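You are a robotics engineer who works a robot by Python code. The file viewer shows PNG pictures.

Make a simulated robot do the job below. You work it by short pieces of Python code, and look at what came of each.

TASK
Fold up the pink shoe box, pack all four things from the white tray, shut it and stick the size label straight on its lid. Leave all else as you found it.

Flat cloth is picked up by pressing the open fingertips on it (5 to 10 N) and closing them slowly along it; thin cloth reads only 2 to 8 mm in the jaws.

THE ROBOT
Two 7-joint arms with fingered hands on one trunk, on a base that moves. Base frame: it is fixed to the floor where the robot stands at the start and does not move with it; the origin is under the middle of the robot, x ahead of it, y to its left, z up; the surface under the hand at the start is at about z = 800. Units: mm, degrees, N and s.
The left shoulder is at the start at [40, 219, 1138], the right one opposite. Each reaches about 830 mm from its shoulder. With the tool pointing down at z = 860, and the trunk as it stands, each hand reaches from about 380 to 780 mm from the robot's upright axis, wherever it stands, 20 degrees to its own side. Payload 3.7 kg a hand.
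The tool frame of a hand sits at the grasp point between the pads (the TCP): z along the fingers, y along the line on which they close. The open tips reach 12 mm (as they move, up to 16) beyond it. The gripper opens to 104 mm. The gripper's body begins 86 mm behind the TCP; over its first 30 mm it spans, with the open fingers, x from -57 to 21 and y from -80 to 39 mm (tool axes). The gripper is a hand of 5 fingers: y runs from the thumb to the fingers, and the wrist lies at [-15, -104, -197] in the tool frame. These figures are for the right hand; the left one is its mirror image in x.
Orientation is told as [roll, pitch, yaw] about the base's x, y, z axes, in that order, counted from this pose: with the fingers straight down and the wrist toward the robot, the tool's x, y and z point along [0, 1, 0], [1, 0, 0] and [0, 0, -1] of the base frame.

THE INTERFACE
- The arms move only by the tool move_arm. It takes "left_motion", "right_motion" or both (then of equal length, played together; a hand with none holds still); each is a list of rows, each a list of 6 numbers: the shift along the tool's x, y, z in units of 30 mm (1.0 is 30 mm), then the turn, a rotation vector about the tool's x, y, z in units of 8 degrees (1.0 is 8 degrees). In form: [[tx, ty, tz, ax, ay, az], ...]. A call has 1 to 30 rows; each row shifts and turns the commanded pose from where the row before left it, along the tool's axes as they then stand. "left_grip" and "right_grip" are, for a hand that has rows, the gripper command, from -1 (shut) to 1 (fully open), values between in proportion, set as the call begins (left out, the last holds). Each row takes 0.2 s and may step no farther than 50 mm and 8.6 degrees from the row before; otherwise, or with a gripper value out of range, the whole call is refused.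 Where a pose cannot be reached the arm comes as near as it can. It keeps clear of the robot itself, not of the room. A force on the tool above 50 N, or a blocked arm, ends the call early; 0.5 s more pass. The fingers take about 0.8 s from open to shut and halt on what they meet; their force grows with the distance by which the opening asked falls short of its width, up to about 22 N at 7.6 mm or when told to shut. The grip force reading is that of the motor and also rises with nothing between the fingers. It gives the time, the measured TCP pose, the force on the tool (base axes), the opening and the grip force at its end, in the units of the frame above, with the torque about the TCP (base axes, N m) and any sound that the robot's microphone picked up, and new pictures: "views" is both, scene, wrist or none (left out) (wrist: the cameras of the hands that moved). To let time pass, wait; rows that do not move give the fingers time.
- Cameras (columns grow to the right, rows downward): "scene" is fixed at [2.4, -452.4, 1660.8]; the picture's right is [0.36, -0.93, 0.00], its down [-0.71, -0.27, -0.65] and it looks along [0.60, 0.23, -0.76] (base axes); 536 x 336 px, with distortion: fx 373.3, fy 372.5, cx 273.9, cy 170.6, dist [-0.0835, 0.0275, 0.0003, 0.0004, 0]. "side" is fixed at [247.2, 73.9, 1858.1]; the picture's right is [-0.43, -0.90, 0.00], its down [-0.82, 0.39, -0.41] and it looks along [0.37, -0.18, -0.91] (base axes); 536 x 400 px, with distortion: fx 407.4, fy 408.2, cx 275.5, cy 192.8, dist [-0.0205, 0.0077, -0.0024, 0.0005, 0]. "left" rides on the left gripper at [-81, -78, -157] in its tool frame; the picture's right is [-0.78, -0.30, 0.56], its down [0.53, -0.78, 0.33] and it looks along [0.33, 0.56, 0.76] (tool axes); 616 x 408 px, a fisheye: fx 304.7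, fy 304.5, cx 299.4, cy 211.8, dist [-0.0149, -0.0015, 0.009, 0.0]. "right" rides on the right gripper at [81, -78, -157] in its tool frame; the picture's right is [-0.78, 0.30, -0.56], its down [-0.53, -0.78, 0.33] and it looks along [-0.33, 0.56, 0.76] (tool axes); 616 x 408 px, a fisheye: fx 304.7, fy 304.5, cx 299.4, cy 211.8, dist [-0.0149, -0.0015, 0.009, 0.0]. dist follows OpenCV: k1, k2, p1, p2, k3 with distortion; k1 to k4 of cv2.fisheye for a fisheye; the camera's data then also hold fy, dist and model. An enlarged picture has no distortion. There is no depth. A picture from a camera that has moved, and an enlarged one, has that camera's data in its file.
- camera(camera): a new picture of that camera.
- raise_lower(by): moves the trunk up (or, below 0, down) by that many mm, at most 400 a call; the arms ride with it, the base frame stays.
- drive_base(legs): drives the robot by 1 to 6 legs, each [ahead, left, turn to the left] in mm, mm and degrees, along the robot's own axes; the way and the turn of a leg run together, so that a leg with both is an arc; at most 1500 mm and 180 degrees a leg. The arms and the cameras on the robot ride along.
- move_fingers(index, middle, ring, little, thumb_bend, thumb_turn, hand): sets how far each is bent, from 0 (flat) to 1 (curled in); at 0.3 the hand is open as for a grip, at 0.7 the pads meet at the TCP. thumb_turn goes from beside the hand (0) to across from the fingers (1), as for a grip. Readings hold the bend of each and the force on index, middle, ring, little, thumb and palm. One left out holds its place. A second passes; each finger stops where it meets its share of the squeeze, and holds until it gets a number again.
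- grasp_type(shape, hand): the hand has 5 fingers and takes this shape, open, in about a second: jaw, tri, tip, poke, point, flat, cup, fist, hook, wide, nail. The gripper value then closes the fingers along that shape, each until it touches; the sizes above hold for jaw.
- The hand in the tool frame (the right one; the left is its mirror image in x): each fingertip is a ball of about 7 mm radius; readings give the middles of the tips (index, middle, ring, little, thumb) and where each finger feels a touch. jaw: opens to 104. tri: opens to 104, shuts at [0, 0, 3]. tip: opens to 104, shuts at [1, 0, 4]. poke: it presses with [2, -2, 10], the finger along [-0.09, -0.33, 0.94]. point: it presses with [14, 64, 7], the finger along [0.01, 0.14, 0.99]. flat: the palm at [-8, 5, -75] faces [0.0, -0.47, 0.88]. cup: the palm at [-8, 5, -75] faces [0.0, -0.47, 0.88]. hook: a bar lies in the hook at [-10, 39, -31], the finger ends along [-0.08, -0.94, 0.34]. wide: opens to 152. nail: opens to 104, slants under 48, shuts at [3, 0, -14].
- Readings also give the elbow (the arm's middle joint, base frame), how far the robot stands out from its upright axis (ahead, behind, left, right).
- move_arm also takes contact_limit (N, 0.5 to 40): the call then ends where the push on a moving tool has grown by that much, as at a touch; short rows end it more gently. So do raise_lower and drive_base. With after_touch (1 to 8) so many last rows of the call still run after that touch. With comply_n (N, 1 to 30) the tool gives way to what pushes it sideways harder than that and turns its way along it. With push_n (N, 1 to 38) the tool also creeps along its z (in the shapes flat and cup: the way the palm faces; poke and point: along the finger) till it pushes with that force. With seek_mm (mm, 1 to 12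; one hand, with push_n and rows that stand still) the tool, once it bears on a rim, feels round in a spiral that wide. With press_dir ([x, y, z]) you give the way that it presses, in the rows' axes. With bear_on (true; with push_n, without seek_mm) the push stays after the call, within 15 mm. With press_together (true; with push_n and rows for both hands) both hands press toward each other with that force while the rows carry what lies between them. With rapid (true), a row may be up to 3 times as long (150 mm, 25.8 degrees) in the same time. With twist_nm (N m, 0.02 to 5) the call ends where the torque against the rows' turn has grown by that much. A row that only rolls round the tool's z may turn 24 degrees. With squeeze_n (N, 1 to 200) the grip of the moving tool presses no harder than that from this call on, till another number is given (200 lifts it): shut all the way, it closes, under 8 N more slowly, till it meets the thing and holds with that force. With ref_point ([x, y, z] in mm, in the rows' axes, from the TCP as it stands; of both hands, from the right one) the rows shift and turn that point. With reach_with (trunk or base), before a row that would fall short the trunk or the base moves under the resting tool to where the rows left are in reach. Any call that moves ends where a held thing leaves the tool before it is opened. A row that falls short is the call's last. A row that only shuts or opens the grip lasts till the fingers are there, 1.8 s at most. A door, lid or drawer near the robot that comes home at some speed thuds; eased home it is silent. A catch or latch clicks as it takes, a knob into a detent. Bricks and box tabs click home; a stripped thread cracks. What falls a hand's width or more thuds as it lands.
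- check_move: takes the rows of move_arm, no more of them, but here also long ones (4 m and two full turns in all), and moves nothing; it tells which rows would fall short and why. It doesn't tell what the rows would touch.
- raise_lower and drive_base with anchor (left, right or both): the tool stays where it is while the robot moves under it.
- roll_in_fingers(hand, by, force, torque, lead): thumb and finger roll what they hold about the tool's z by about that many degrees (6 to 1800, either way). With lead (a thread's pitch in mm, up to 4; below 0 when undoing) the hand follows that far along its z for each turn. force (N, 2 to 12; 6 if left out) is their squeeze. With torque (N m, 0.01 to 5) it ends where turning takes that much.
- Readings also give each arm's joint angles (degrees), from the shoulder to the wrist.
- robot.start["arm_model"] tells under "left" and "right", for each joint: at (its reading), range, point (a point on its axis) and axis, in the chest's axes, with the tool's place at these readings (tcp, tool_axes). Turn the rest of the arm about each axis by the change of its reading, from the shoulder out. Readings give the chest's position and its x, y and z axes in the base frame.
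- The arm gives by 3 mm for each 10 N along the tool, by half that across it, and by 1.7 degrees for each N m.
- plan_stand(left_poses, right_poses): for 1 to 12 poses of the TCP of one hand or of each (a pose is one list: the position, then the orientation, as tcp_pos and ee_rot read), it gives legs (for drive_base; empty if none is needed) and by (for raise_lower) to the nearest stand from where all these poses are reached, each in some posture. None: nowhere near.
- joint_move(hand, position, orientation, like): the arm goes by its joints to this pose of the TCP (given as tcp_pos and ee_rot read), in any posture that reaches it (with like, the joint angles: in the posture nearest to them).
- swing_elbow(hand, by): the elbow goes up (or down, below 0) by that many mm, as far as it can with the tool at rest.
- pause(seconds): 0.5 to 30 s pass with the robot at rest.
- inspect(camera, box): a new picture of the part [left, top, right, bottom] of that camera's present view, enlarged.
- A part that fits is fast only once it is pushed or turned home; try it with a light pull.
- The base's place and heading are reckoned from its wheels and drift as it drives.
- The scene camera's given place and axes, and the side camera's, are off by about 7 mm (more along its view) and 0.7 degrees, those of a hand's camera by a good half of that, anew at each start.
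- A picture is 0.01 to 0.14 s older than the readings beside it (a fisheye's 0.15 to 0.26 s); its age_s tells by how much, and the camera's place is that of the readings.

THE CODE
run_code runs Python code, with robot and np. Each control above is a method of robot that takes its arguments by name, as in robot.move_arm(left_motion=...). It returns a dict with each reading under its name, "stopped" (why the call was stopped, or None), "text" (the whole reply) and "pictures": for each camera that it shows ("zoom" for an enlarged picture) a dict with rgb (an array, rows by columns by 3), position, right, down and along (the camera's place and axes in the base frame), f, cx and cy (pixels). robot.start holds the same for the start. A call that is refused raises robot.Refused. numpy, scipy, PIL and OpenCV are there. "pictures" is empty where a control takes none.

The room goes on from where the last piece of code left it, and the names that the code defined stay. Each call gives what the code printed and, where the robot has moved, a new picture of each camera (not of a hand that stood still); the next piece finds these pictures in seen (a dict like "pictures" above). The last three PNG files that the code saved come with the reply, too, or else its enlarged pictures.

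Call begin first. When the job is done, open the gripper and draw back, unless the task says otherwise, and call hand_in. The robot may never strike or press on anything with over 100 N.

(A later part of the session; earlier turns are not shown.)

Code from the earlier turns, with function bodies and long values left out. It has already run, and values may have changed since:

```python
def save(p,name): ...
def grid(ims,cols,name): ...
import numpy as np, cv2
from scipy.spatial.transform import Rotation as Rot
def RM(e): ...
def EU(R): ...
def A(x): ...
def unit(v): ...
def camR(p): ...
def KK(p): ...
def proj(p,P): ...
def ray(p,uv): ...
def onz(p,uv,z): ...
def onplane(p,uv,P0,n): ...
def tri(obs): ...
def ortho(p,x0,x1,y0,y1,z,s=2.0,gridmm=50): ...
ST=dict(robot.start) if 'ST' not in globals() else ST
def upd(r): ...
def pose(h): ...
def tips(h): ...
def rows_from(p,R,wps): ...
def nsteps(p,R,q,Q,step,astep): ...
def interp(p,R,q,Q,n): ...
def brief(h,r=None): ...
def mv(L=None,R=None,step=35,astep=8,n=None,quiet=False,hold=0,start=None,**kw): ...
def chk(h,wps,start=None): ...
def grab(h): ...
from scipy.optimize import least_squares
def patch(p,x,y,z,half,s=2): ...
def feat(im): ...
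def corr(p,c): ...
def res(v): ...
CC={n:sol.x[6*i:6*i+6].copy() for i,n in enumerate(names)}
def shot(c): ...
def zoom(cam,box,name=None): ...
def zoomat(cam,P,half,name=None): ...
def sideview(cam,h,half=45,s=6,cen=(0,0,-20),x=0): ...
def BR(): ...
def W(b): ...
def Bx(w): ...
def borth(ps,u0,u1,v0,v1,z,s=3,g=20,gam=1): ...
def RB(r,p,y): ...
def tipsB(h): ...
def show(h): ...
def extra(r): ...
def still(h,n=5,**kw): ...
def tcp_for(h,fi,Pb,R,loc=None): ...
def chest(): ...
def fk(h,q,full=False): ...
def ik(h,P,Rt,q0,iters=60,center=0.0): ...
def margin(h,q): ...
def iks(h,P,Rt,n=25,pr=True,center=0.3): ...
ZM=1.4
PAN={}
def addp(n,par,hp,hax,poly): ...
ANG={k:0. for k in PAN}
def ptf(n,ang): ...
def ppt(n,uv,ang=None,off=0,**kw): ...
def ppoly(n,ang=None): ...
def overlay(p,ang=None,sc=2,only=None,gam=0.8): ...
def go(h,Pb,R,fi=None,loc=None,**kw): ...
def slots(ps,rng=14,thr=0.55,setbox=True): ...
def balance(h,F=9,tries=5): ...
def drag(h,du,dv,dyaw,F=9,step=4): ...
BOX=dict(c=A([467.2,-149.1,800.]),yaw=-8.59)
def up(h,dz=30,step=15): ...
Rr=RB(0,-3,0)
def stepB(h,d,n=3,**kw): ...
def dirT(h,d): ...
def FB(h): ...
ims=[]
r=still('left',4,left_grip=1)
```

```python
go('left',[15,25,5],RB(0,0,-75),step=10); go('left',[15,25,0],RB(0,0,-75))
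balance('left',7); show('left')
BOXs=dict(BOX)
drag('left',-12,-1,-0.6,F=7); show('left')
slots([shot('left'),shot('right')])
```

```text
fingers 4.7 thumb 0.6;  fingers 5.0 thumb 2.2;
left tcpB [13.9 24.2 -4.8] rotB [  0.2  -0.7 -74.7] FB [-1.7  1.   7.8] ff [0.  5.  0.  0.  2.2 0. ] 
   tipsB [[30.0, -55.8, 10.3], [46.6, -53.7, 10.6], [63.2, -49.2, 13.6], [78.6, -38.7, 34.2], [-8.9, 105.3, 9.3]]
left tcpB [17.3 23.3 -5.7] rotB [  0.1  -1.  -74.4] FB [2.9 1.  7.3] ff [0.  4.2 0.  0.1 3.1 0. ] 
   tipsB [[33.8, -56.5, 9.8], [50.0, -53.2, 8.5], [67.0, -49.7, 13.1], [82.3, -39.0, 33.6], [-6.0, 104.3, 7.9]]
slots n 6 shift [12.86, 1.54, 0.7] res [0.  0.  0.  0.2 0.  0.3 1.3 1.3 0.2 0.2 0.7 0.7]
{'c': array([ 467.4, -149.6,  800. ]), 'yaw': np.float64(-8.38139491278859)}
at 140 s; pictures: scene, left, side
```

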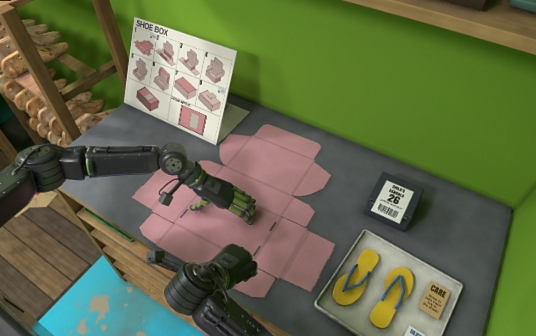

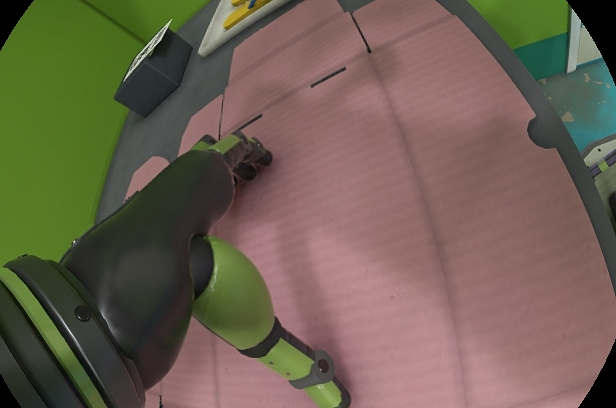

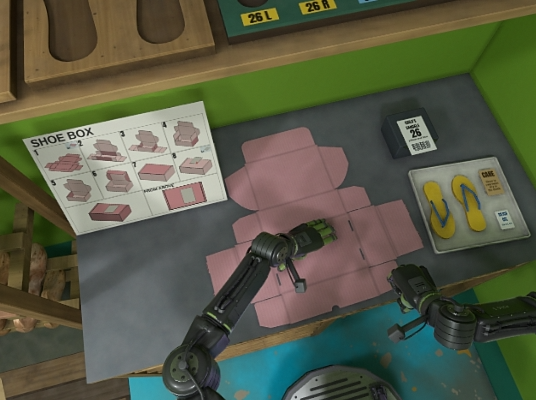

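```python
up('left',50)
go('left',[40,200,80],RB(0,0,-20))
for h in('left','right'):
    upd(robot.grasp_type(shape='nail',hand=h)); r=still(h,6,**{h+'_grip':-0.15}); print(r[h+'_fingertips'])
Rl=RB(0,4,0)
mv(L=(tcp_for('left',0,[88,228,50],Rl),Rl),R=(tcp_for('right',0,[88,-228,50],Rl),Rl))
for k in range(2): mv(L=(tcp_for('left',0,[88,228,14],Rl),Rl),R=(tcp_for('right',0,[88,-228,14],Rl),Rl),step=15,quiet=True)
for h in('left','right'):
    still(h,5,push_n=2); show(h); print(ST[h+'_joint angles'])
grid([zoomat(h,tips(h)[0],35) for h in('left','right')],2,'a.png')
```

```text
[[-0.4, 29.1, -14.1], [8.7, -3.9, -46.8], [24.7, -6.3, -53.7], [38.1, -7.8, -61.8], [-2.7, -29.5, -15.2]]
[[1.0, 29.1, -14.0], [-8.9, -3.8, -46.1], [-25.7, -7.0, -54.9], [-36.9, -7.6, -62.0], [0.6, -29.7, -14.9]]
left pos [560.3  69.7 836.9] rot [ 0.2  4.  -8.4] F [0.4 0.  0.3] ff [0.  0.  0.1 0.1 0.1 0.1] open 44.3
   off [ 2.2  1.8 -1.1]
right pos [ 492.3 -383.7  840.3] rot [ 0.2  4.4 -7.9] F [ 0.   0.5 -0.4] ff [0.1 0.  0.  0.  0.1 0. ] open 43.3
   off [0.9 0.9 2.2]
left tcpB [ 57.9 229.2  -1.5] rotB [ 0.1  4.1 -0. ] FB [-0.7 -0.4  0.3] ff [0.  0.1 0.1 0.1 0.  0.1] 
   tipsB [[87.9, 228.8, 10.5], [57.4, 237.8, 45.5], [55.5, 253.8, 52.6], [54.5, 267.2, 60.8], [28.4, 228.8, 15.1]]
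[73.9, 42.0, -90.7, 83.5, 51.5, -55.8, 55.9]
right tcpB [  59.2 -228.    -1.6] rotB [-0.1  3.6 -0. ] FB [ 0.  -0.2 -0.4] ff [0.  0.1 0.  0.  0.  0.1] 
   tipsB [[89.2, -226.9, 10.5], [58.3, -236.8, 44.7], [55.7, -253.6, 53.7], [55.5, -264.7, 60.8], [30.5, -227.3, 15.1]]
[57.2, 37.6, -61.9, 78.8, 44.4, -63.5, 37.0]
at 157 s; pictures: scene, right, left, side, a.png
```

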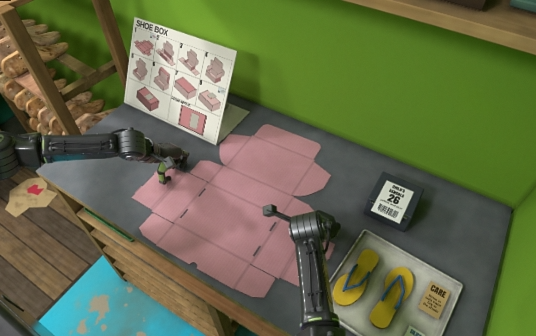

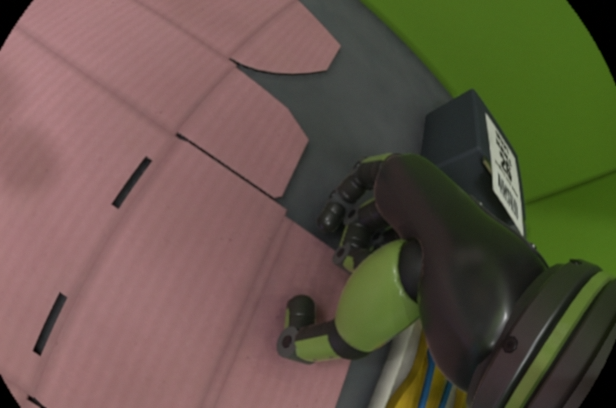

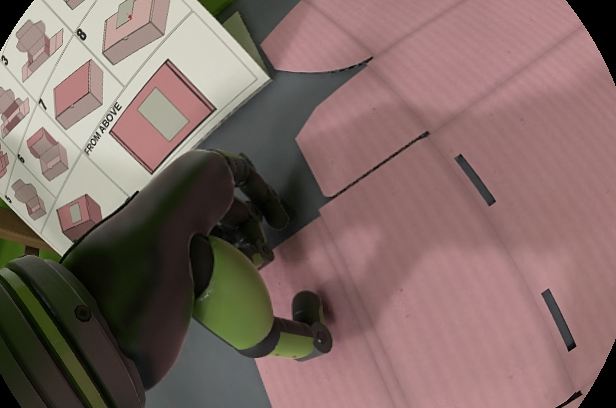

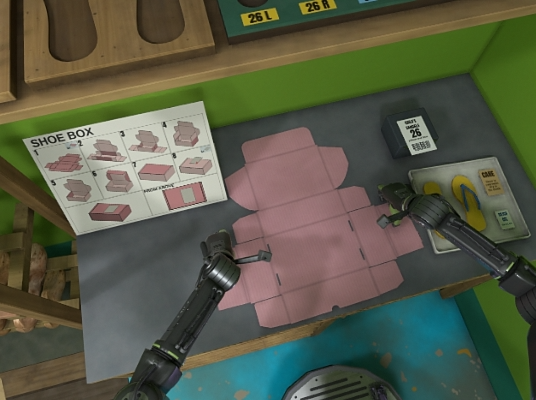

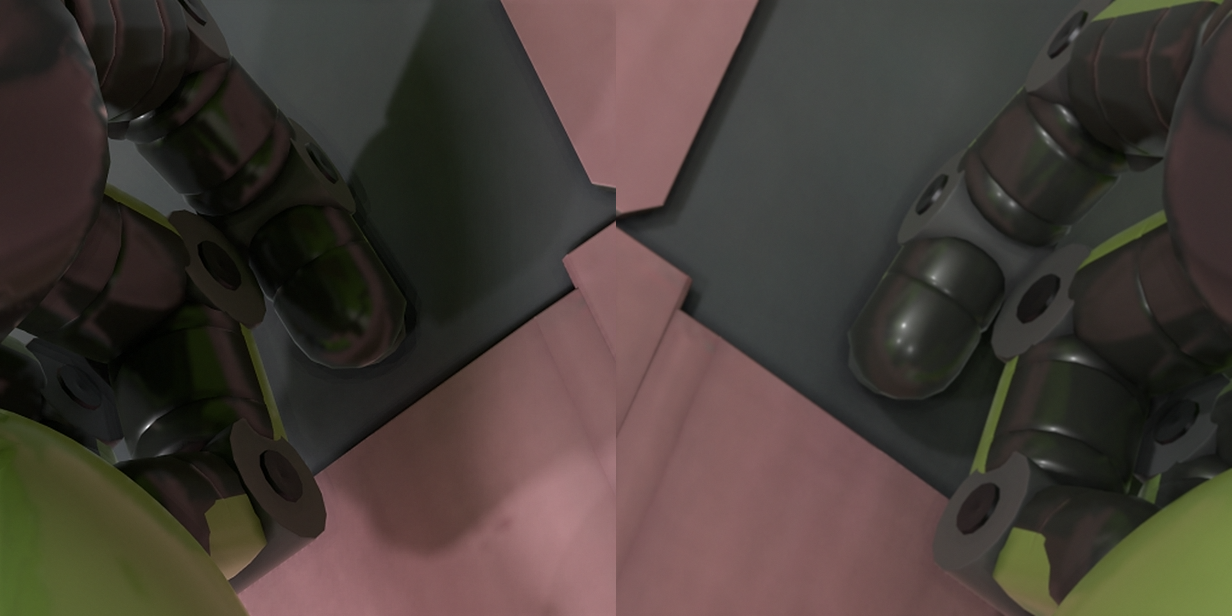

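```python
for h in('left','right'):
    still(h,8,push_n=2); print(tipsB(h)[0],FB(h))
def step2(dl,dr,n,**kw):
    a={}
    for h,d in(('left',dl),('right',dr)):
        p,R=pose(h); x=R.T@(BR()@A(d))/30/n; a[h+'_motion']=[[float(t) for t in x]+[0.,0.,0.]]*n
    r=upd(robot.move_arm(**a,**kw)); extra(r); return r
step2([-44,-2,0],[-60,-2,0],16,push_n=2)
for h in('left','right'): print(tipsB(h)[0],FB(h))
BOX['c']=W([-45,-2,0]); BOX['yaw']-=1.9
slots([shot('left'),shot('right')])
grid([zoomat(h,tips(h)[0],35) for h in('left','right')],2,'a.png')
```

```text
[ 88.8 229.8   7.6] [1.2 0.1 2.9]
[  86.4 -228.2    8.1] [ 0.5 -0.2  0.7]
[ 43.7 226.3   7. ] [ 1.  -0.5  2. ]
[  28.2 -228.7    6.6] [1.3 0.6 1.7]
slots n 2 shift [-0.25, 3.75, 0.0] res [0.  0.  0.5 0.5]
{'c': array([ 423. , -141.3,  800. ]), 'yaw': np.float64(-10.281394912788553)}
at 165 s; pictures: scene, right, left, side, a.png
```

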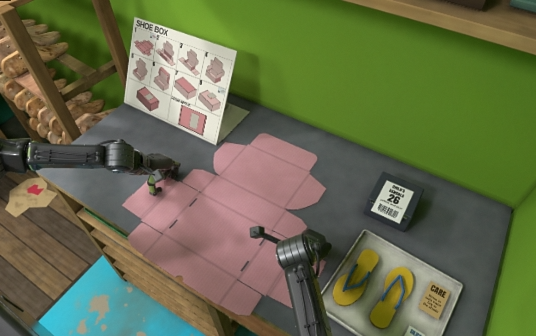

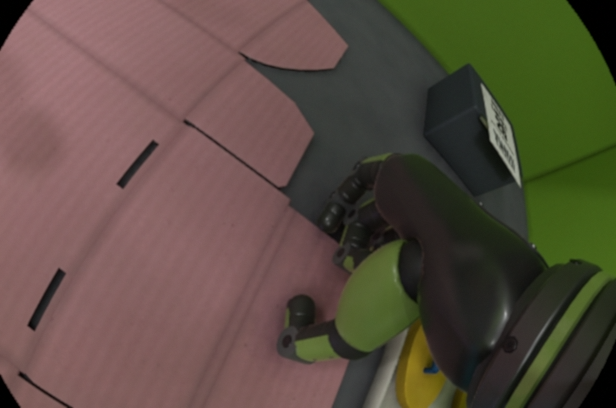

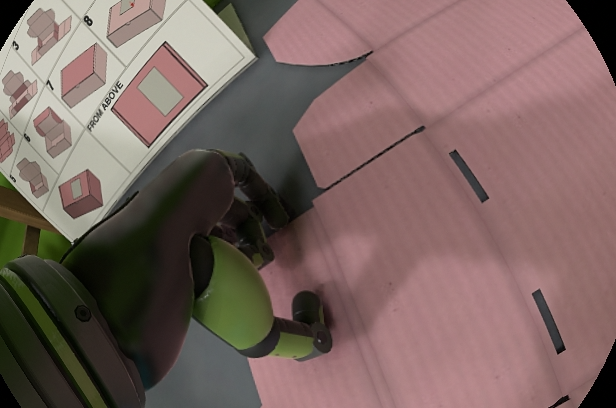

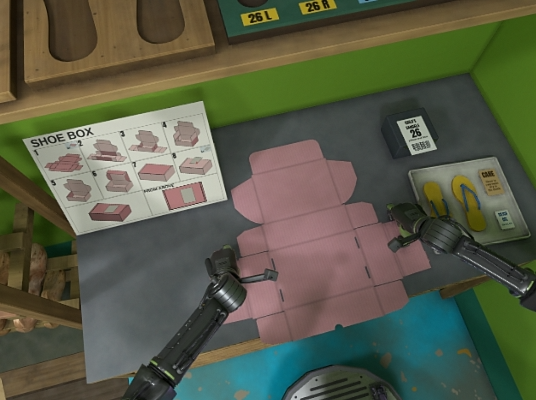

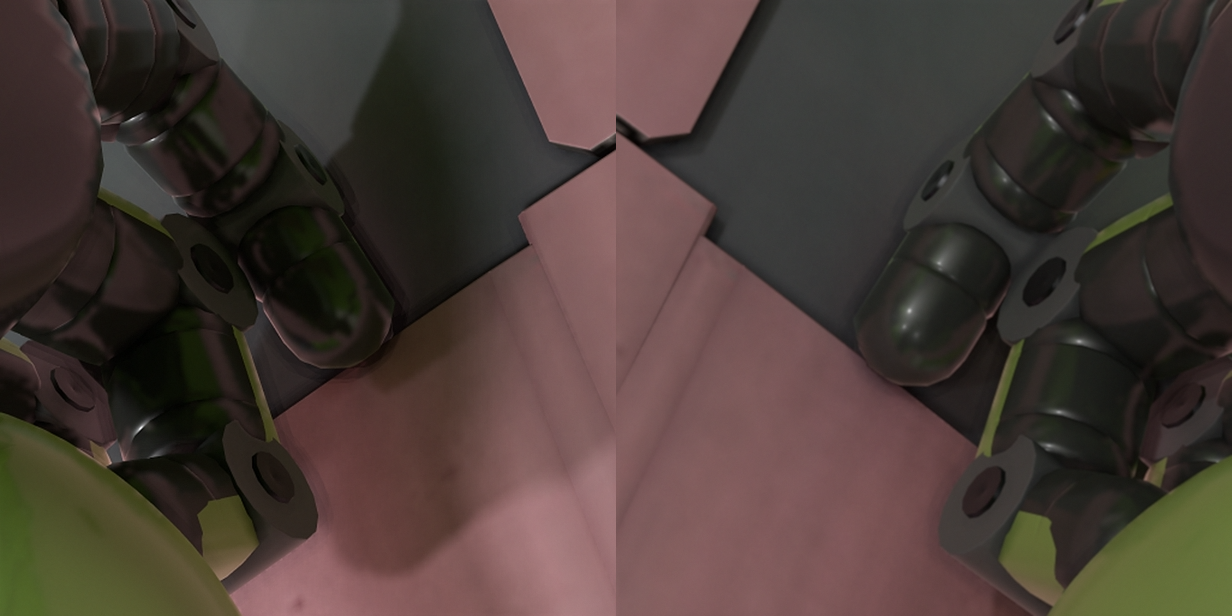

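```python
step2([6,0,3],[6,0,3],2); step2([0,0,100],[0,0,100],5)
mv(L=(W([0,300,220]),RB(0,0,-40)),R=(W([0,-300,200]),RB(0,0,30)))
slots([shot('left'),shot('right')])
o=chk('left',(W([-100,420,260]),RB(-20,0,-130)))
```

```text
left pos [ 476.7  150.4 1018.6] rot [ -0.3  -0.2 -50.2] F [-0.6 -0.7 -0.1] ff [0. 0. 0. 0. 0. 0.] open 43.9
   off [ 0.1 -3.5 -1.4]
right pos [ 370.7 -436.8  998.6] rot [-0.1 -0.2 20.1] F [-0.5  0.1  0.5] ff [0.  0.1 0.  0.  0.  0.1] open 42.9
slots n 8 shift [-4.25, 1.48, 0.0] res [1.  1.  1.  1.  1.  1.  1.  1.  3.8 2.3 3.3 1.8 2.7 3.7 1.7 2.7]
{'c': array([ 419.1, -139.1,  800. ]), 'yaw': np.float64(-10.278614071193058)}
left hand would fall short: row 1 (row 1: joint 3, 6 at its end (1 is at the shoulder); short by 11.0 mm and 6.0 degrees; another posture of the arm reaches the last pose; with reach_with the robot looks for a place from which the rows are in reach)
left fingertips at the last pose, as now bent (base frame): [[375.0, 272.0, 1075.0], [414.0, 278.0, 1103.0], [428.0, 266.0, 1105.0], [437.0, 256.0, 1107.0], [421.0, 310.0, 1076.0]]
at 168 s; pictures: scene, right, left, side
```

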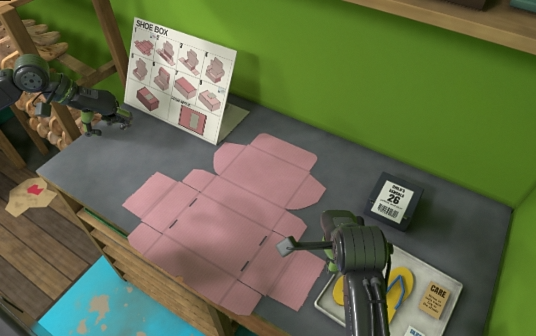

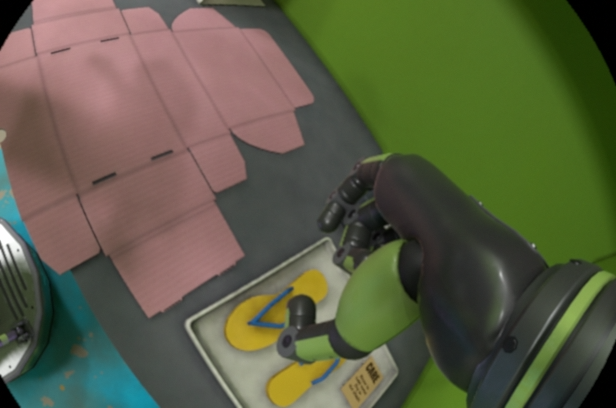

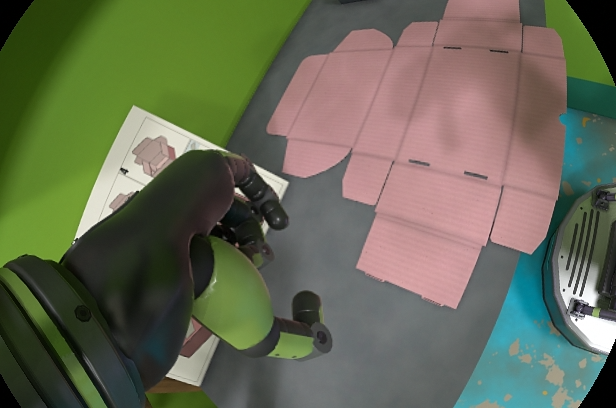

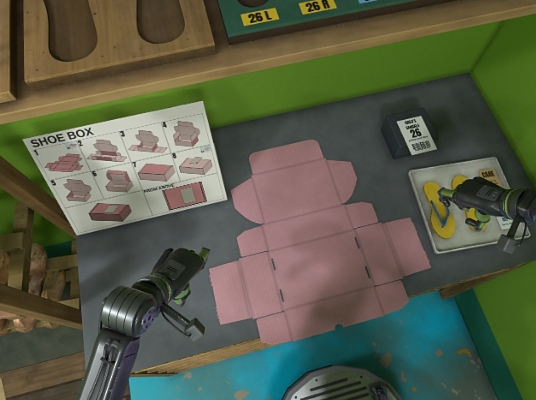

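```python
def rest(): upd(robot.pause(seconds=0.5))
mv(L=(W([-100,230,200]),RB(-25,0,-110))); rest()
save(shot('left'),'a.png'); print(ST['left_joint angles'])
```

```text
left pos [362.5 107.5 999.3] rot [ -25.1    0.2 -120.1] F [-0.5 -0.5 -0.2] ff [0. 0. 0. 0. 0. 0.] open 43.9
   off [ 0.7  2.5 -0.7]
[85.3, 47.3, -76.2, 81.9, 129.4, -107.6, -56.4]
at 172 s; pictures: scene, left, side, a.png
```

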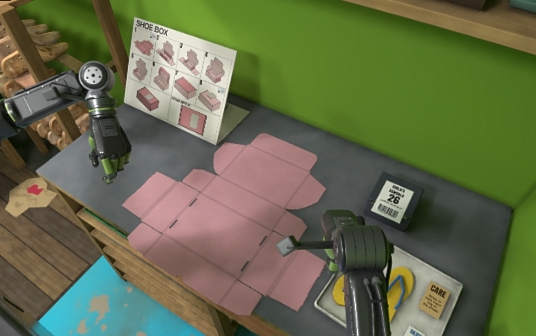

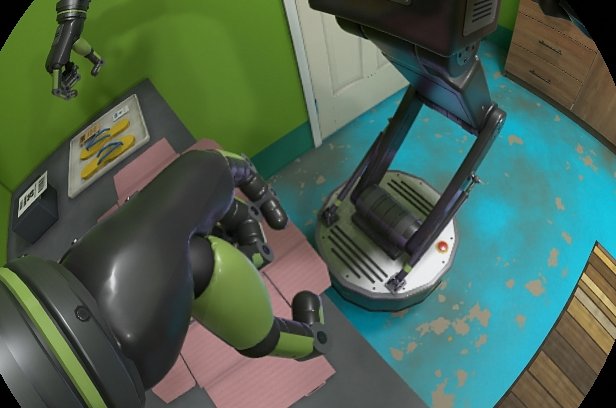

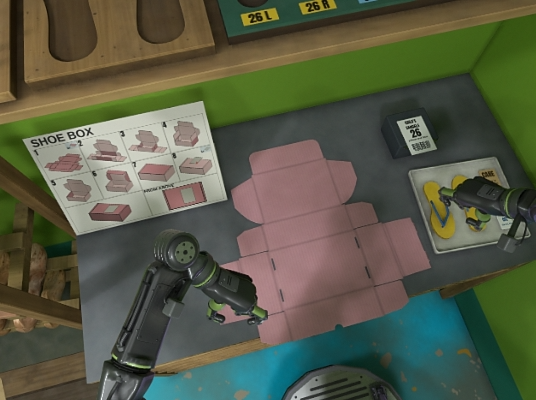

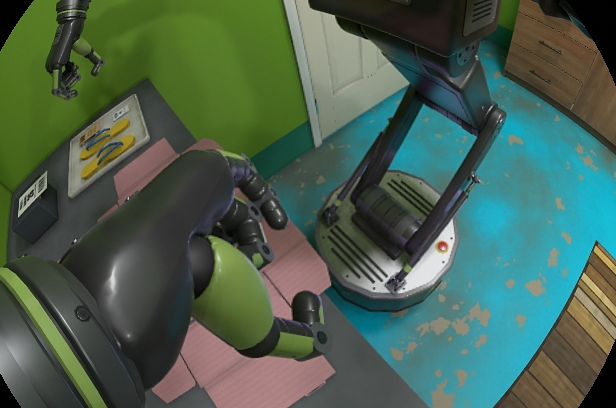

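```python
mv(L=(W([30,150,170]),RB(0,0,-50)),R=(W([30,-240,170]),RB(0,0,30))); rest()
slots([shot('left'),shot('right')]); Bb=dict(BOX)
r=upd(robot.drive_base(legs=[[-80,0,0]])); extra(r); print(r['robot x, y, heading']); rest()
slots([shot('left'),shot('right')])
def fixcams(Bold,Bnew):
    Rz=Rot.from_euler('z',Bnew['yaw']-Bold['yaw'],degrees=True).as_matrix()
    for n in('side','scene'):
        raw=robot.camera(camera=n)['pictures'][n]; q=corr(raw,CC[n])
        pos=Bnew['c']+Rz@(q['position']-Bold['c']); Rn=camR(q)@Rz.T
        CC[n]=np.r_[camR(raw)@(pos-A(raw['position'])),np.degrees(Rot.from_matrix((Rn@camR(raw).T).T).as_rotvec())]
fixcams(Bb,BOX)
slots([zoom('side',[230,200,420,340])],setbox=False)
upd(robot.grasp_type(shape='jaw',hand='left'))
go('left',[10,55,60],RB(0,0,-75),left_grip=0.2); go('left',[10,55,20],RB(0,0,-75),step=15); go('left',[10,55,16],RB(0,0,-75))
balance('left',12); show('left')
r=upd(robot.move_fingers(index=0.0,middle=0.0,ring=0.0,little=0.0,hand='right')); print(r['right_fingertips'])
```

```text
left pos [476.5   3.7 970.9] rot [  0.   -0.2 -60.3] F [-0.2 -0.2  0.3] ff [0.  0.1 0.  0.  0.1 0. ] open 43.9
right pos [ 405.3 -380.6  969.4] rot [-0.2  0.  19.5] F [0.2 0.4 0.2] ff [0. 0. 0. 0. 0. 0.] open 42.9
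slots n 8 shift [4.24, -0.09, -0.07] res [1.8 1.6 0.8 1.1 0.7 1.4 1.7 2.4 0.2 0.2 0.1 0.1 0.2 0.3 0.1 0.9]
{'c': array([ 423.3, -140. ,  800. ]), 'yaw': np.float64(-10.349878761164776)}
[-146.1, -31.2, -10.0]
slots n 8 shift [0.58, 0.36, -0.13] res [0.6 1.6 1.1 0.6 0.9 0.9 0.4 1.4 0.7 0.2 0.5 0.  0.2 0.8 0.  1.5]
{'c': array([ 423.9, -139.7,  800. ]), 'yaw': np.float64(-10.48145714498862)}
slots n 3 shift [-1.86, -0.71, 0.16] res [0.2 0.1 0.3 0.1 0.1 0.2]
  fingers 6.1 thumb 7.4;
left tcpB [13.  54.3 14.8] rotB [  0.3  -0.3 -74.7] FB [-0.1  1.  12.9] ff [4.7 1.3 0.1 0.  7.4 0.1] 
   tipsB [[17.3, 17.0, 10.3], [33.8, 20.4, 11.0], [49.5, 24.3, 15.1], [62.9, 29.8, 26.0], [2.8, 92.4, 11.7]]
[[9.8, 77.0, -13.5], [-10.0, 29.6, -10.9], [-26.8, 19.0, -16.7], [-40.0, 13.9, -28.6], [0.6, -29.7, -14.9]]
at 185 s; pictures: scene, right, left, side, 350_zoom.png
```

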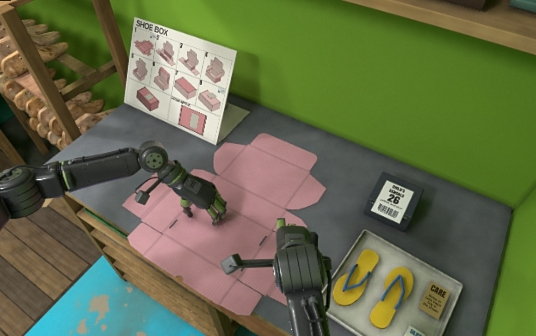

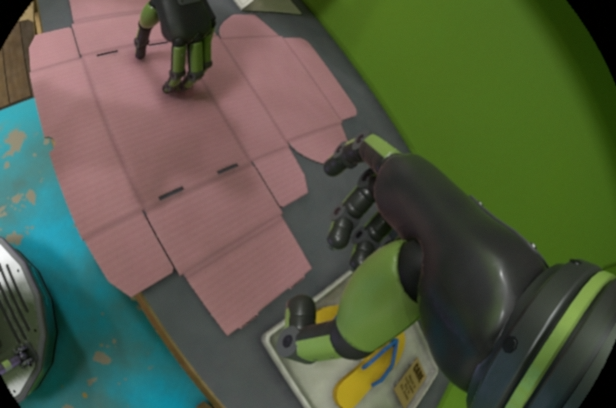

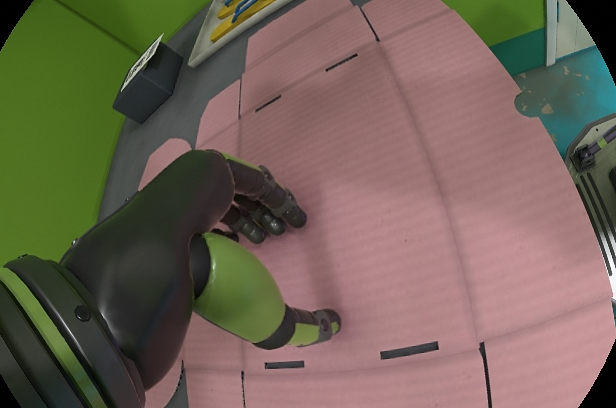

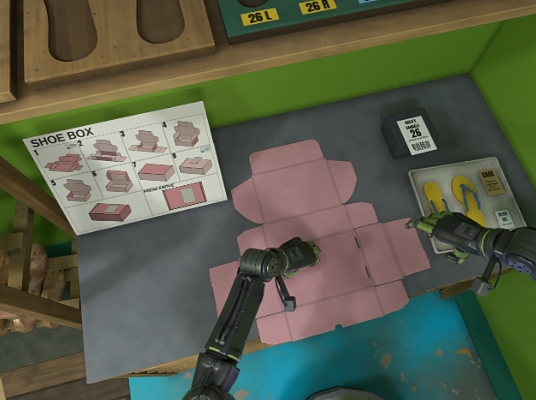

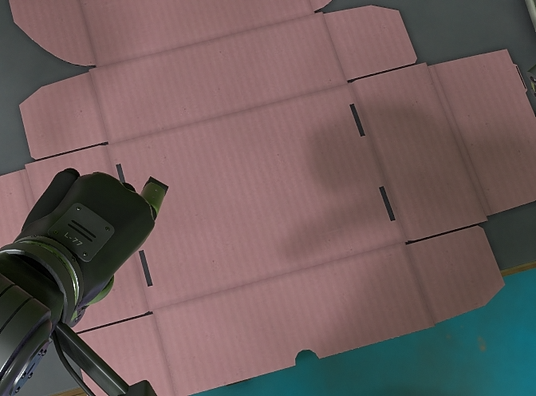

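```python
r=upd(robot.pause(seconds=1.5)); print(r['right_fingertips'],r['right_bend'])
Rr=RB(0,-20,0)
go('right',[-180,-60,60],Rr,4); go('right',[-178,-60,-13],Rr,4,step=15,contact_limit=5); go('right',[-148,-60,-13],Rr,4,step=6,contact_limit=4); show('right'); print(ST['right_joint angles'])
def meanF(h,n=4):
    r=still(h,n); return FB(h)
for a in (0,5,10,15,20,30):
    go('right',ppt('F',(-147,-60),off=-8.5,F=a),Rr,4,step=4); f=meanF('right'); print(a,tipsB('right')[4],f,ST['right_finger forces'][4],FB('left'))
ANG['F']=30
save(overlay(shot('left')),'a.png')
```

```text
[[11.8, 95.8, -23.4], [-11.4, 72.4, -6.3], [-30.2, 63.5, -11.3], [-47.5, 50.7, -26.2], [0.6, -29.7, -14.9]] [0.0, 0.23, 0.28, 0.38, 0.4, 1.0]
right tcpB [-114.5  -60.4  -16.5] rotB [ -0.1 -19.9   0.1] FB [-0.1  0.8 -0.3] ff [0.  0.  0.1 0.  0.  0. ] 
   tipsB [[-31.8, -49.0, 42.5], [-21.2, -70.5, 38.4], [-30.4, -93.3, 39.2], [-55.5, -114.0, 44.0], [-147.5, -59.9, -12.6]]
[38.0, 29.6, -74.5, 115.5, -11.0, -82.8, 78.0]
0 [-147.2  -60.5   -8.8] [-0.8  0.4  0.1] 0.0 [-0.5 -0.2 11.3]
5 [-147.4  -58.8   -1.7] [-0.1 -1.  -1.1] 1.7 [-0.2  0.6 12. ]
10 [-149.   -59.2    4.5] [ 0.5  0.5 -1.7] 2.3 [-0.7  0.3 11.3]
15 [-146.3  -60.1    9.9] [-0.5  0.3 -3.2] 3.7 [ 0.1 -0.4 11.5]
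20 [-145.6  -61.7   15.3] [ 0.6 -0.1 -3.8] 4.2 [ 0.3  0.3 13.5]
30 [-142.5  -59.9   30. ] [ 0.1 -0.1 -4.4] 4.3 [-2.1  0.2 12. ]
at 205 s; pictures: scene, right, side, a.png
```

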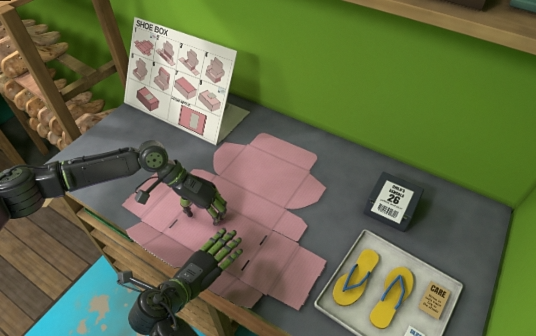

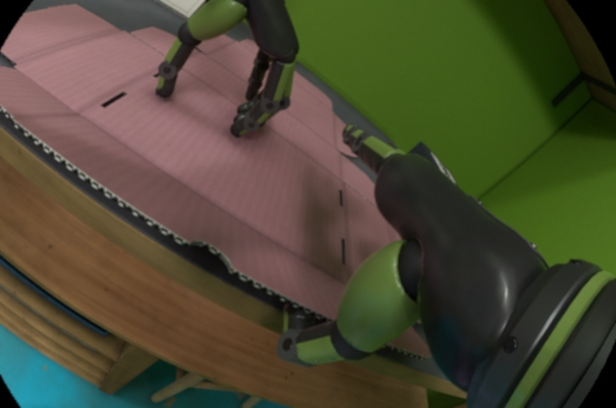

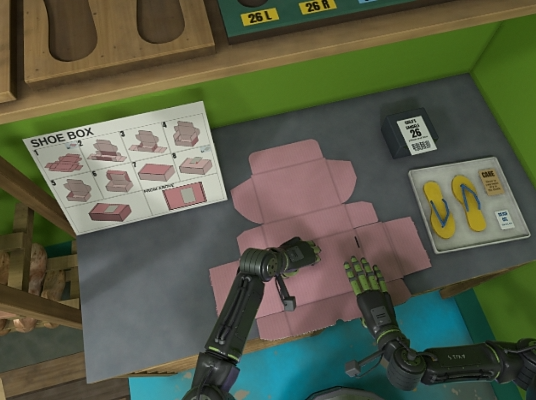

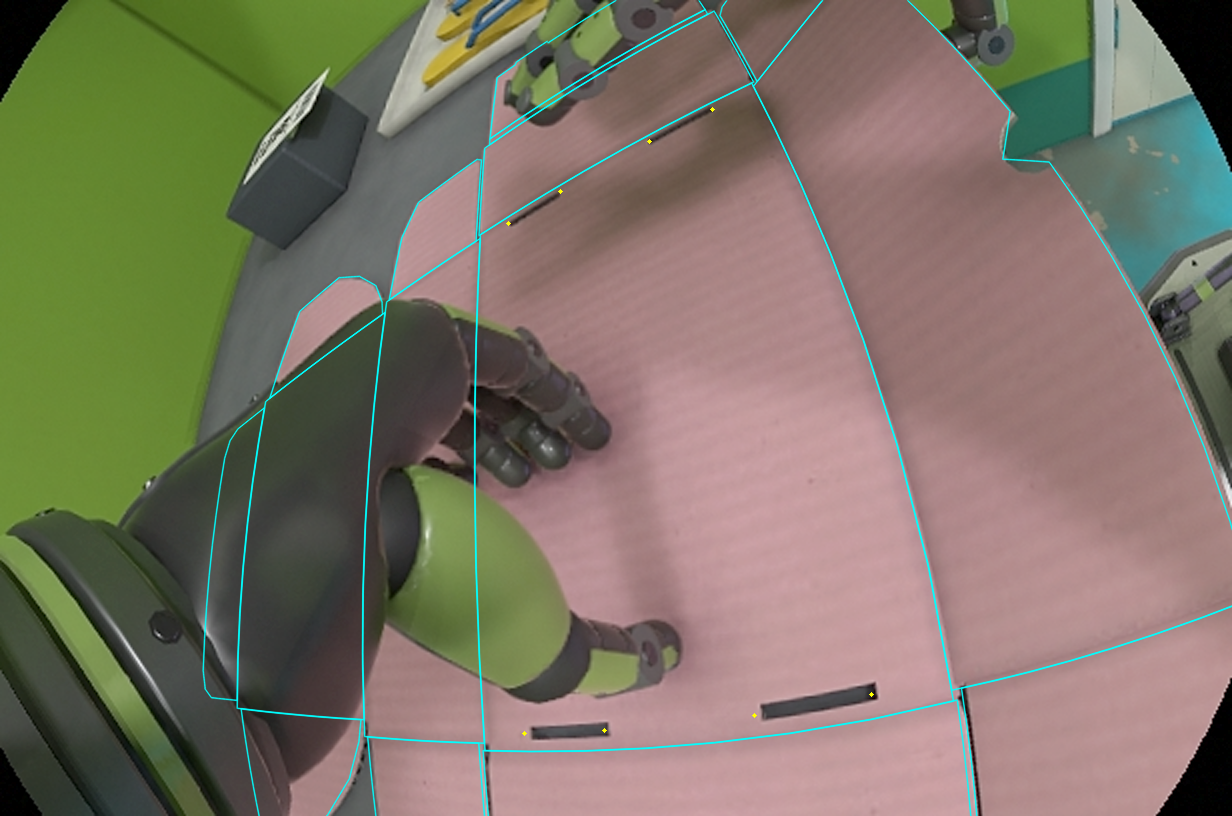

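```python
def angF():
    t=tipsB('right')[4]; d=np.array([t[0]+79,t[2]-ZM]); r=np.linalg.norm(d); return np.degrees(np.arctan2(d[1],-d[0])+np.arcsin(8.5/r))
for a,d in ((45,-145),(60,-143),(75,-141),(90,-140),(102,-140),(112,-140)):
    go('right',ppt('F',(d,-60),off=-8.5,F=a),Rr,4,step=5); f=meanF('right'); print(a,'%.1f'%angF(),f,ST['right_finger forces'][4],FB('left'))
for a in (105,98,91,84,70):
    go('right',ppt('F',(-140,-60),off=-8.5,F=a),Rr,4,step=5); f=meanF('right'); print(a,'%.1f'%angF(),f,ST['right_finger forces'][4],FB('left'))
ANG['F']=90
slots([shot('left')])
save(overlay(shot('left')),'a.png')
```

```text
45 44.5 [-3.1 -1.2 -3.5] 4.4 [ 1.2  0.1 11.3]
60 59.8 [-1.4 -1.1 -3.6] 4.1 [ 0.4 -0.2 10.2]
75 75.8 [-3.3 -2.5 -3.3] 3.8 [ 0.7 -1.  11.5]
90 89.9 [-3.1 -1.5 -0.9] 3.7 [ 1.1  0.1 10. ]
102 101.1 [-3.4 -0.9 -0.1] 3.6 [ 2.1 -0.7 10.5]
112 111.7 [-4.  -0.3  0.5] 3.7 [ 2.1 -1.2 11.4]
105 106.1 [-2.1 -0.1  1.2] 2.2 [ 1.9 -0.8 10.6]
98 99.1 [-2.2 -0.4 -1.2] 1.5 [ 1.8 -0.3 10.6]
91 89.7 [-0.9  0.3 -0.7] 0.7 [ 2.3 -0.7 11. ]
84 86.1 [-0.9  0.2 -0.5] 0.5 [ 1.7 -0.3 11.2]
70 70.0 [-0.4  0.3  0.4] 0.1 [ 1.5 -0.9 11.8]
slots n 4 shift [6.9, 0.75, 2.86] res [0.  0.9 0.1 0.7 0.1 0.2 0.2 0.1]
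{'c': array([ 430.8, -140.2,  800. ]), 'yaw': np.float64(-7.621872274928385)}
at 226 s; pictures: scene, right, side, a.png
```

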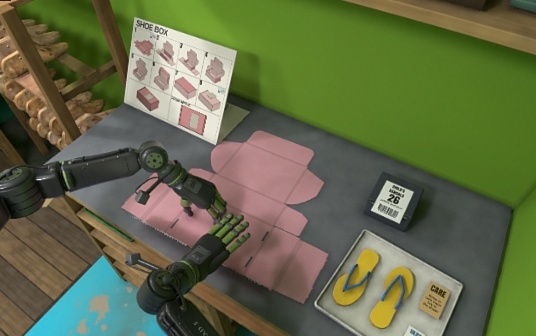

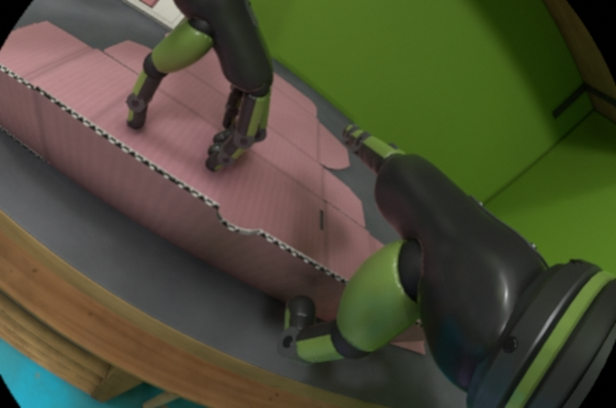

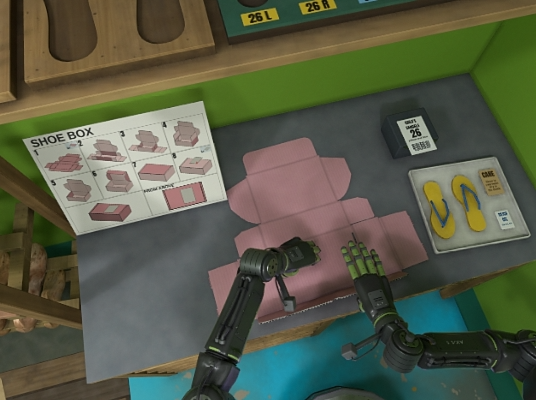

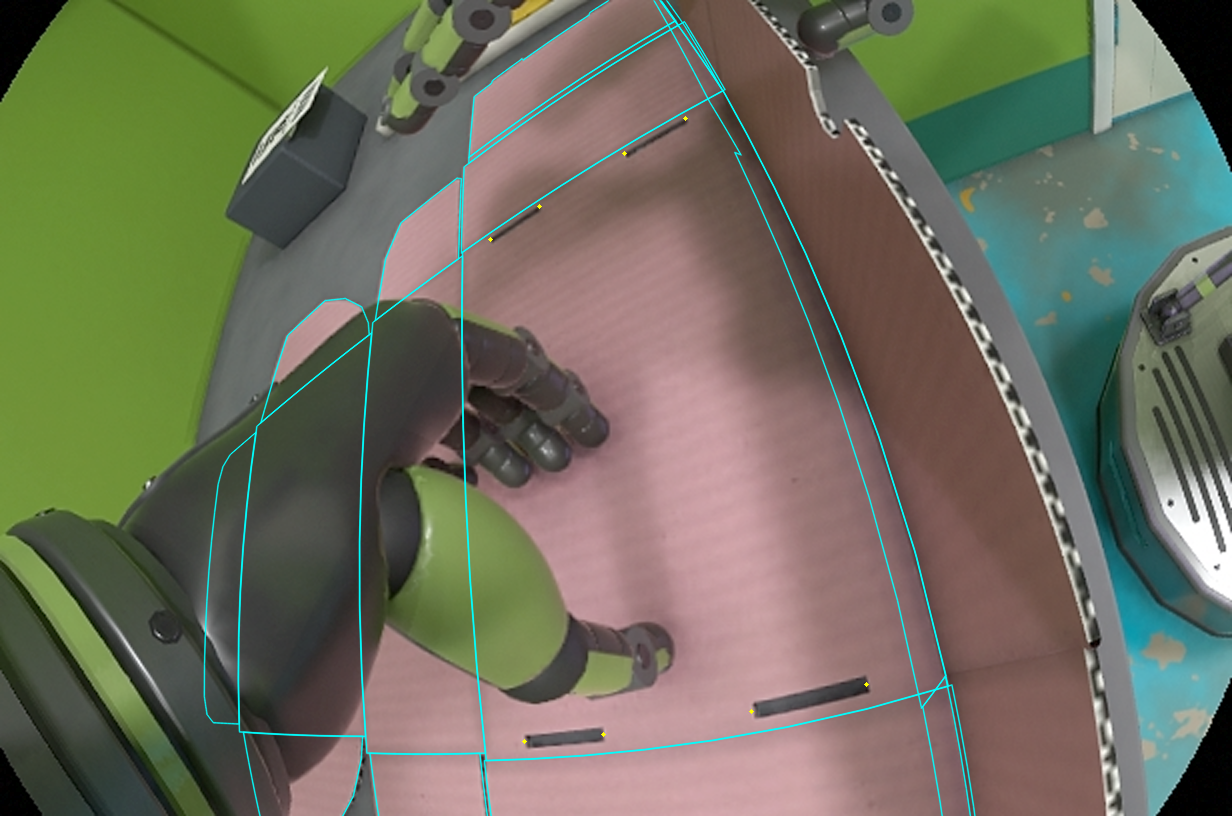

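```python
def fitang(obs,free,box=False,set_=True):
    """obs: (pic,panel,(u,v) flat,(px,py))"""
    B0=dict(BOX)
    def f(x):
        a=dict(ANG); a.update(dict(zip(free,x)))
        if box:
            BOX.update(B0); c=W([x[-3],x[-2],0]); BOX['c']=c; BOX['yaw']=B0['yaw']+x[-1]
        out=np.concatenate([proj(p,W(ppt(n,uv,a)))[0]-A(px) for p,n,uv,px in obs]); return out
    s=least_squares(f,[ANG[k] for k in free]+([0,0,0] if box else []),x_scale=1.0,diff_step=None); f(s.x)
    print(dict(zip(free+(['du','dv','dyaw'] if box else []),s.x.round(1).tolist())),'res',s.fun.round(1))
    if set_: ANG.update(dict(zip(free,s.x)))
    else: BOX.update(B0)
p=shot('left')
fitang([(p,'F',(-156.5,10.5),(849/2,122/2)),(p,'F',(-156.5,120.3),(1095/2,645/2))],['F'])
upd(robot.pause(seconds=10))
save(overlay(shot('left')),'a.png')
```

```text
{'F': 70.1} res [-0.9 -4.3 -0.  -0.5]
at 236 s; pictures: scene, side, a.png
```

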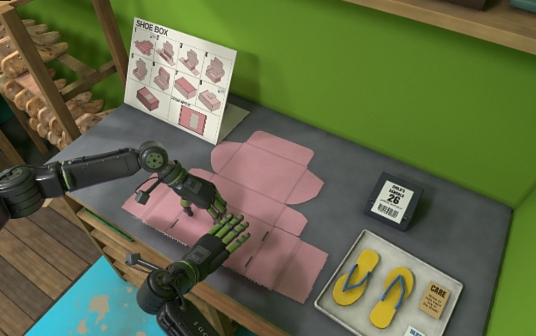

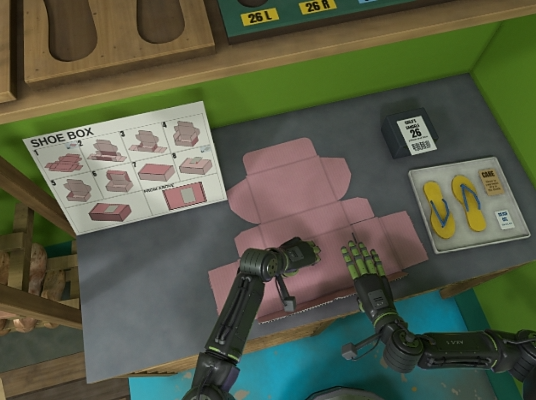

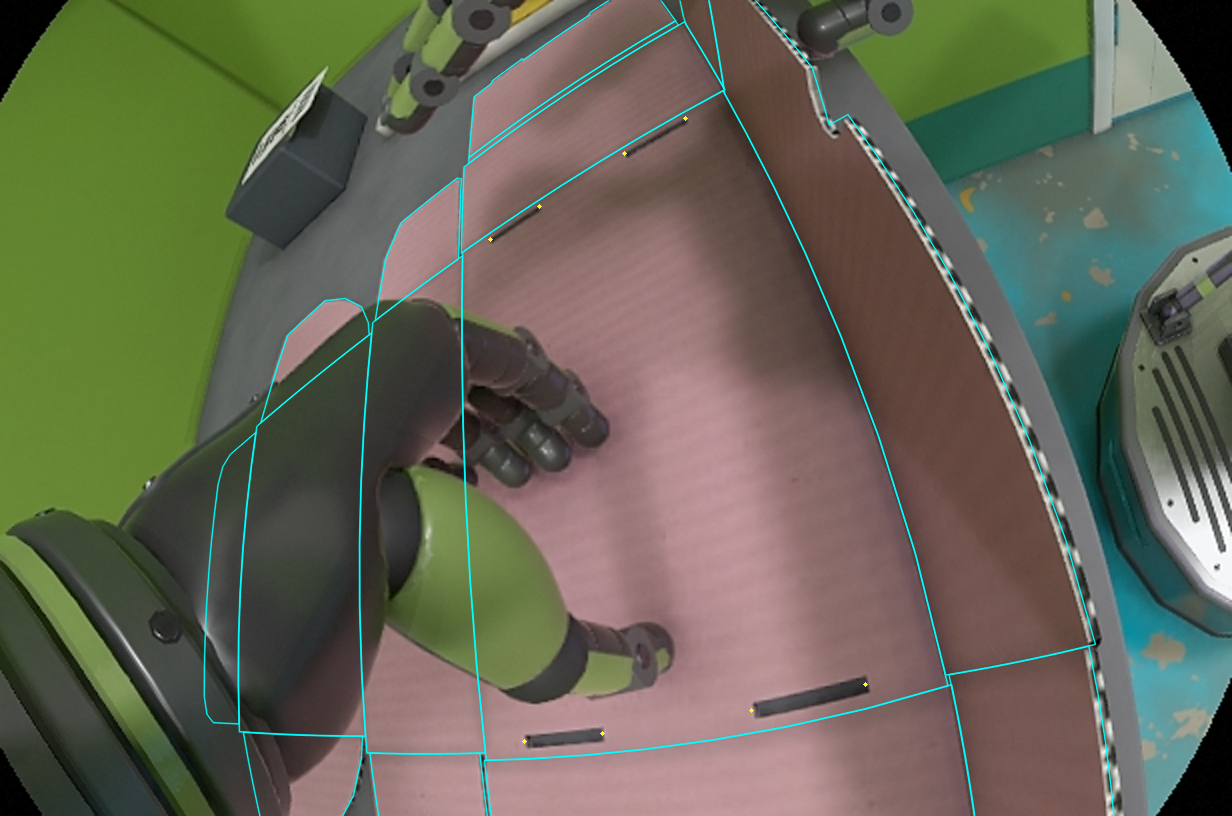

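```python
from scipy.optimize import brentq
from matplotlib.path import Path as MPath
```

```text
Traceback (most recent call last):
  File "code33", line 3, in <module>
    from matplotlib.path import Path as MPath
ModuleNotFoundError: No module named 'matplotlib'
at 236 s; pictures: none, as the robot has not moved
```

```python
from scipy.optimize import brentq
MCP=A([[11,33,-83],[-9,33,-82],[-28,30,-81],[-46,22,-83]]); LL=A([[47.3,26.4,19.8],[51,28,18],[47,27,19],[37,22,18]])
def chain(B0,T,L,ratio,side):
    d=T-B0; D=np.linalg.norm(d)
    def pts(a): 
        an=np.cumsum([0,a,a*ratio]); return np.vstack([[0,0],np.cumsum(np.c_[np.cos(an),-np.sin(an)]*L[:,None],0)])
    a=0 if D>=L.sum() else brentq(lambda a:np.linalg.norm(pts(a)[-1])-D,0,2.2)
    P=pts(a); e=unit(P[-1]); P=np.c_[P@e,P@A([-e[1],e[0]])]*(D/np.linalg.norm(P[-1]))
    e1=d/D; e2=unit(np.cross(e1,[1,0,0]))*side
    return B0+P[:,:1]*e1+P[:,1:]*e2
def seg(a,b,r0,r1=None,sp=5):
    n=max(2,int(np.linalg.norm(A(b)-A(a))/sp)+1); return np.c_[np.linspace(a,b,n),np.linspace(r0,r1 or r0,n)]
def handsph(h,ft=None):
    ft=A(ST[h+'_fingertips'] if ft is None else ft).copy(); m=A([1 if h=='right' else -1,1,1]); ft*=m; S={}
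    for i,n in enumerate(['index','middle','ring','little']):
        P=chain(MCP[i],ft[i],LL[i],0.7,1); S[n]=np.vstack([seg(P[0],P[1],9,8),seg(P[1],P[2],8,7.5),seg(P[2],P[3],7.5,7)])
    P=chain(A([10,-26,-98]),ft[4],A([49,31,22.]),4.0,-1) if np.linalg.norm(ft[4]-[10,-26,-98])>80 else chain(A([10,-26,-98]),ft[4],A([49,31,22.]),1.2,-1)
    S['thumb']=np.vstack([seg(P[0],P[1],15,12),seg(P[1],P[2],9,8.5),seg(P[2],P[3],8,7.5)])
    S['palm']=np.vstack([seg([x,24,-85],[x2,-40,-112],14,22,8) for x,x2 in((9,-2),(-8,-10),(-26,-19),(-43,-28))])
    S['flange']=seg([-15,-55,-135],[-15,-104,-197],36,45,12)
    S['cam']=np.vstack([seg([-5,-75,-160],[81,-85,-170],9,9,8),[[85,-85,-168,24]]])
    for k in S: S[k][:,:3]*=m
    return S
def polydist(P,n,ang=None):
    R,t=ptf(n,ang or ANG); Q=(P-t)@R; poly=PAN[n]['poly'][:,:2]; dz=Q[:,2]-ZM; q=Q[:,:2]
    a=poly; b=np.roll(poly,-1,0); ab=b-a
    tt=np.clip(((q[:,None]-a)*ab).sum(2)/(ab**2).sum(1),0,1); d=np.linalg.norm(q[:,None]-(a+tt[...,None]*ab),axis=2).min(1)
    cond=((a[:,1]>q[:,1:])!=(b[:,1]>q[:,1:]))&(q[:,:1]<ab[:,0]*(q[:,1:]-a[:,1])/np.where(ab[:,1]==0,1e-9,ab[:,1])+a[:,0])
    d[cond.sum(1)%2==1]=0
    return np.hypot(d,dz)-0.9
TB=dict(c=A([460.5,-150.3,800.]),yaw=-10.3)
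def Tx(w): return (A(w)-TB['c'])@Rot.from_euler('z',TB['yaw'],degrees=True).as_matrix()
def Tw(t): return A(t)@Rot.from_euler('z',TB['yaw'],degrees=True).as_matrix().T+TB['c']
def worldsph(h,P=None,R=None,ft=None,arm=True,q0=None):
    if P is None: P,R=pose(h)
    S={k:np.c_[P+v[:,:3]@R.T,v[:,3]] for k,v in handsph(h,ft).items()}; info=None
    if arm:
        q,e=ik(h,P,R,q0 if q0 is not None else ST[h+'_joint angles'],center=0.15); pts=fk(h,q,True)[2]
        S['fore']=seg(pts[5],pts[3],45,50,20); info=(q,e)
    return S,info
def clear(h,P=None,R=None,ang=None,ft=None,lim=12,arm=True,other=None,pr=True,q0=None):
    S,info=worldsph(h,P,R,ft,arm,q0); out=[]
    for k,s in S.items():
        Pb=Bx(s[:,:3])
        for n in PAN:
            d=(polydist(Pb,n,ang)-s[:,3]).min()
            if d<lim: out.append((d,k,n))
        T=Tx(s[:,:3]); d=(np.hypot(np.maximum(0,-165-T[:,0]),np.maximum(0,T[:,2]))-s[:,3]).min()
        if d<lim: out.append((d,k,'table'))
        if other is not None:
            for k2,s2 in other.items():
                d=(np.linalg.norm(s[:,None,:3]-s2[None,:,:3],axis=2)-s[:,None,3]-s2[None,:,3]).min()
                if d<lim+10: out.append((d,k,'o_'+k2))
    out.sort()
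    if pr: print(('IK e=%.3f m=%.0f j4=%.0f '%(info[1],margin(h,info[0]),info[0][3]) if info else ''),' '.join('%s/%s %.0f'%(k,n,d) for d,k,n in out[:9]))
    return out
def drawhand(im,p,h,sc):
    S,_=worldsph(h,arm=False)
    for s in S.values():
        uv=proj(p,s[:,:3]); d=np.linalg.norm(s[:,:3]-p['position'],axis=1)
        for (u,v),r in zip(uv,s[:,3]*p['f']/d): cv2.circle(im,(int(u*sc),int(v*sc)),int(r*sc),(255,80,0),1)
    return im
go('right',[-150,-110,110],Rr,4); rest()
p=zoomat('right',pose('left')[0]+[0,0,90],140); a=drawhand(overlay(p,sc=1.5),p,'left',1.5)
p=zoomat('side',pose('right')[0]+[0,0,90],250); b=drawhand(overlay(p,sc=1.5),p,'right',1.5)
p=zoomat('scene',pose('right')[0]+[0,0,90],250); c=drawhand(overlay(p,sc=1.5),p,'right',1.5)
grid([a,b,c],2,'a.png'); clear('left'); clear('right'); print(ST['right_fingertips'],Tx(BOX['c']))
```

```text
IK e=0.000 m=39 j4=55  index/floor 1 middle/floor 2 thumb/floor 2 index/table 3 middle/table 4 thumb/table 4 ring/floor 5 ring/table 8
IK e=0.000 m=14 j4=130  
[[11.3, 97.9, -27.3], [-10.2, 106.4, -19.8], [-33.0, 98.0, -23.7], [-53.7, 76.0, -36.7], [0.6, -30.2, -15.1]] [-31.    4.6   0. ]
at 237 s; pictures: scene, right, side, a.png
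```

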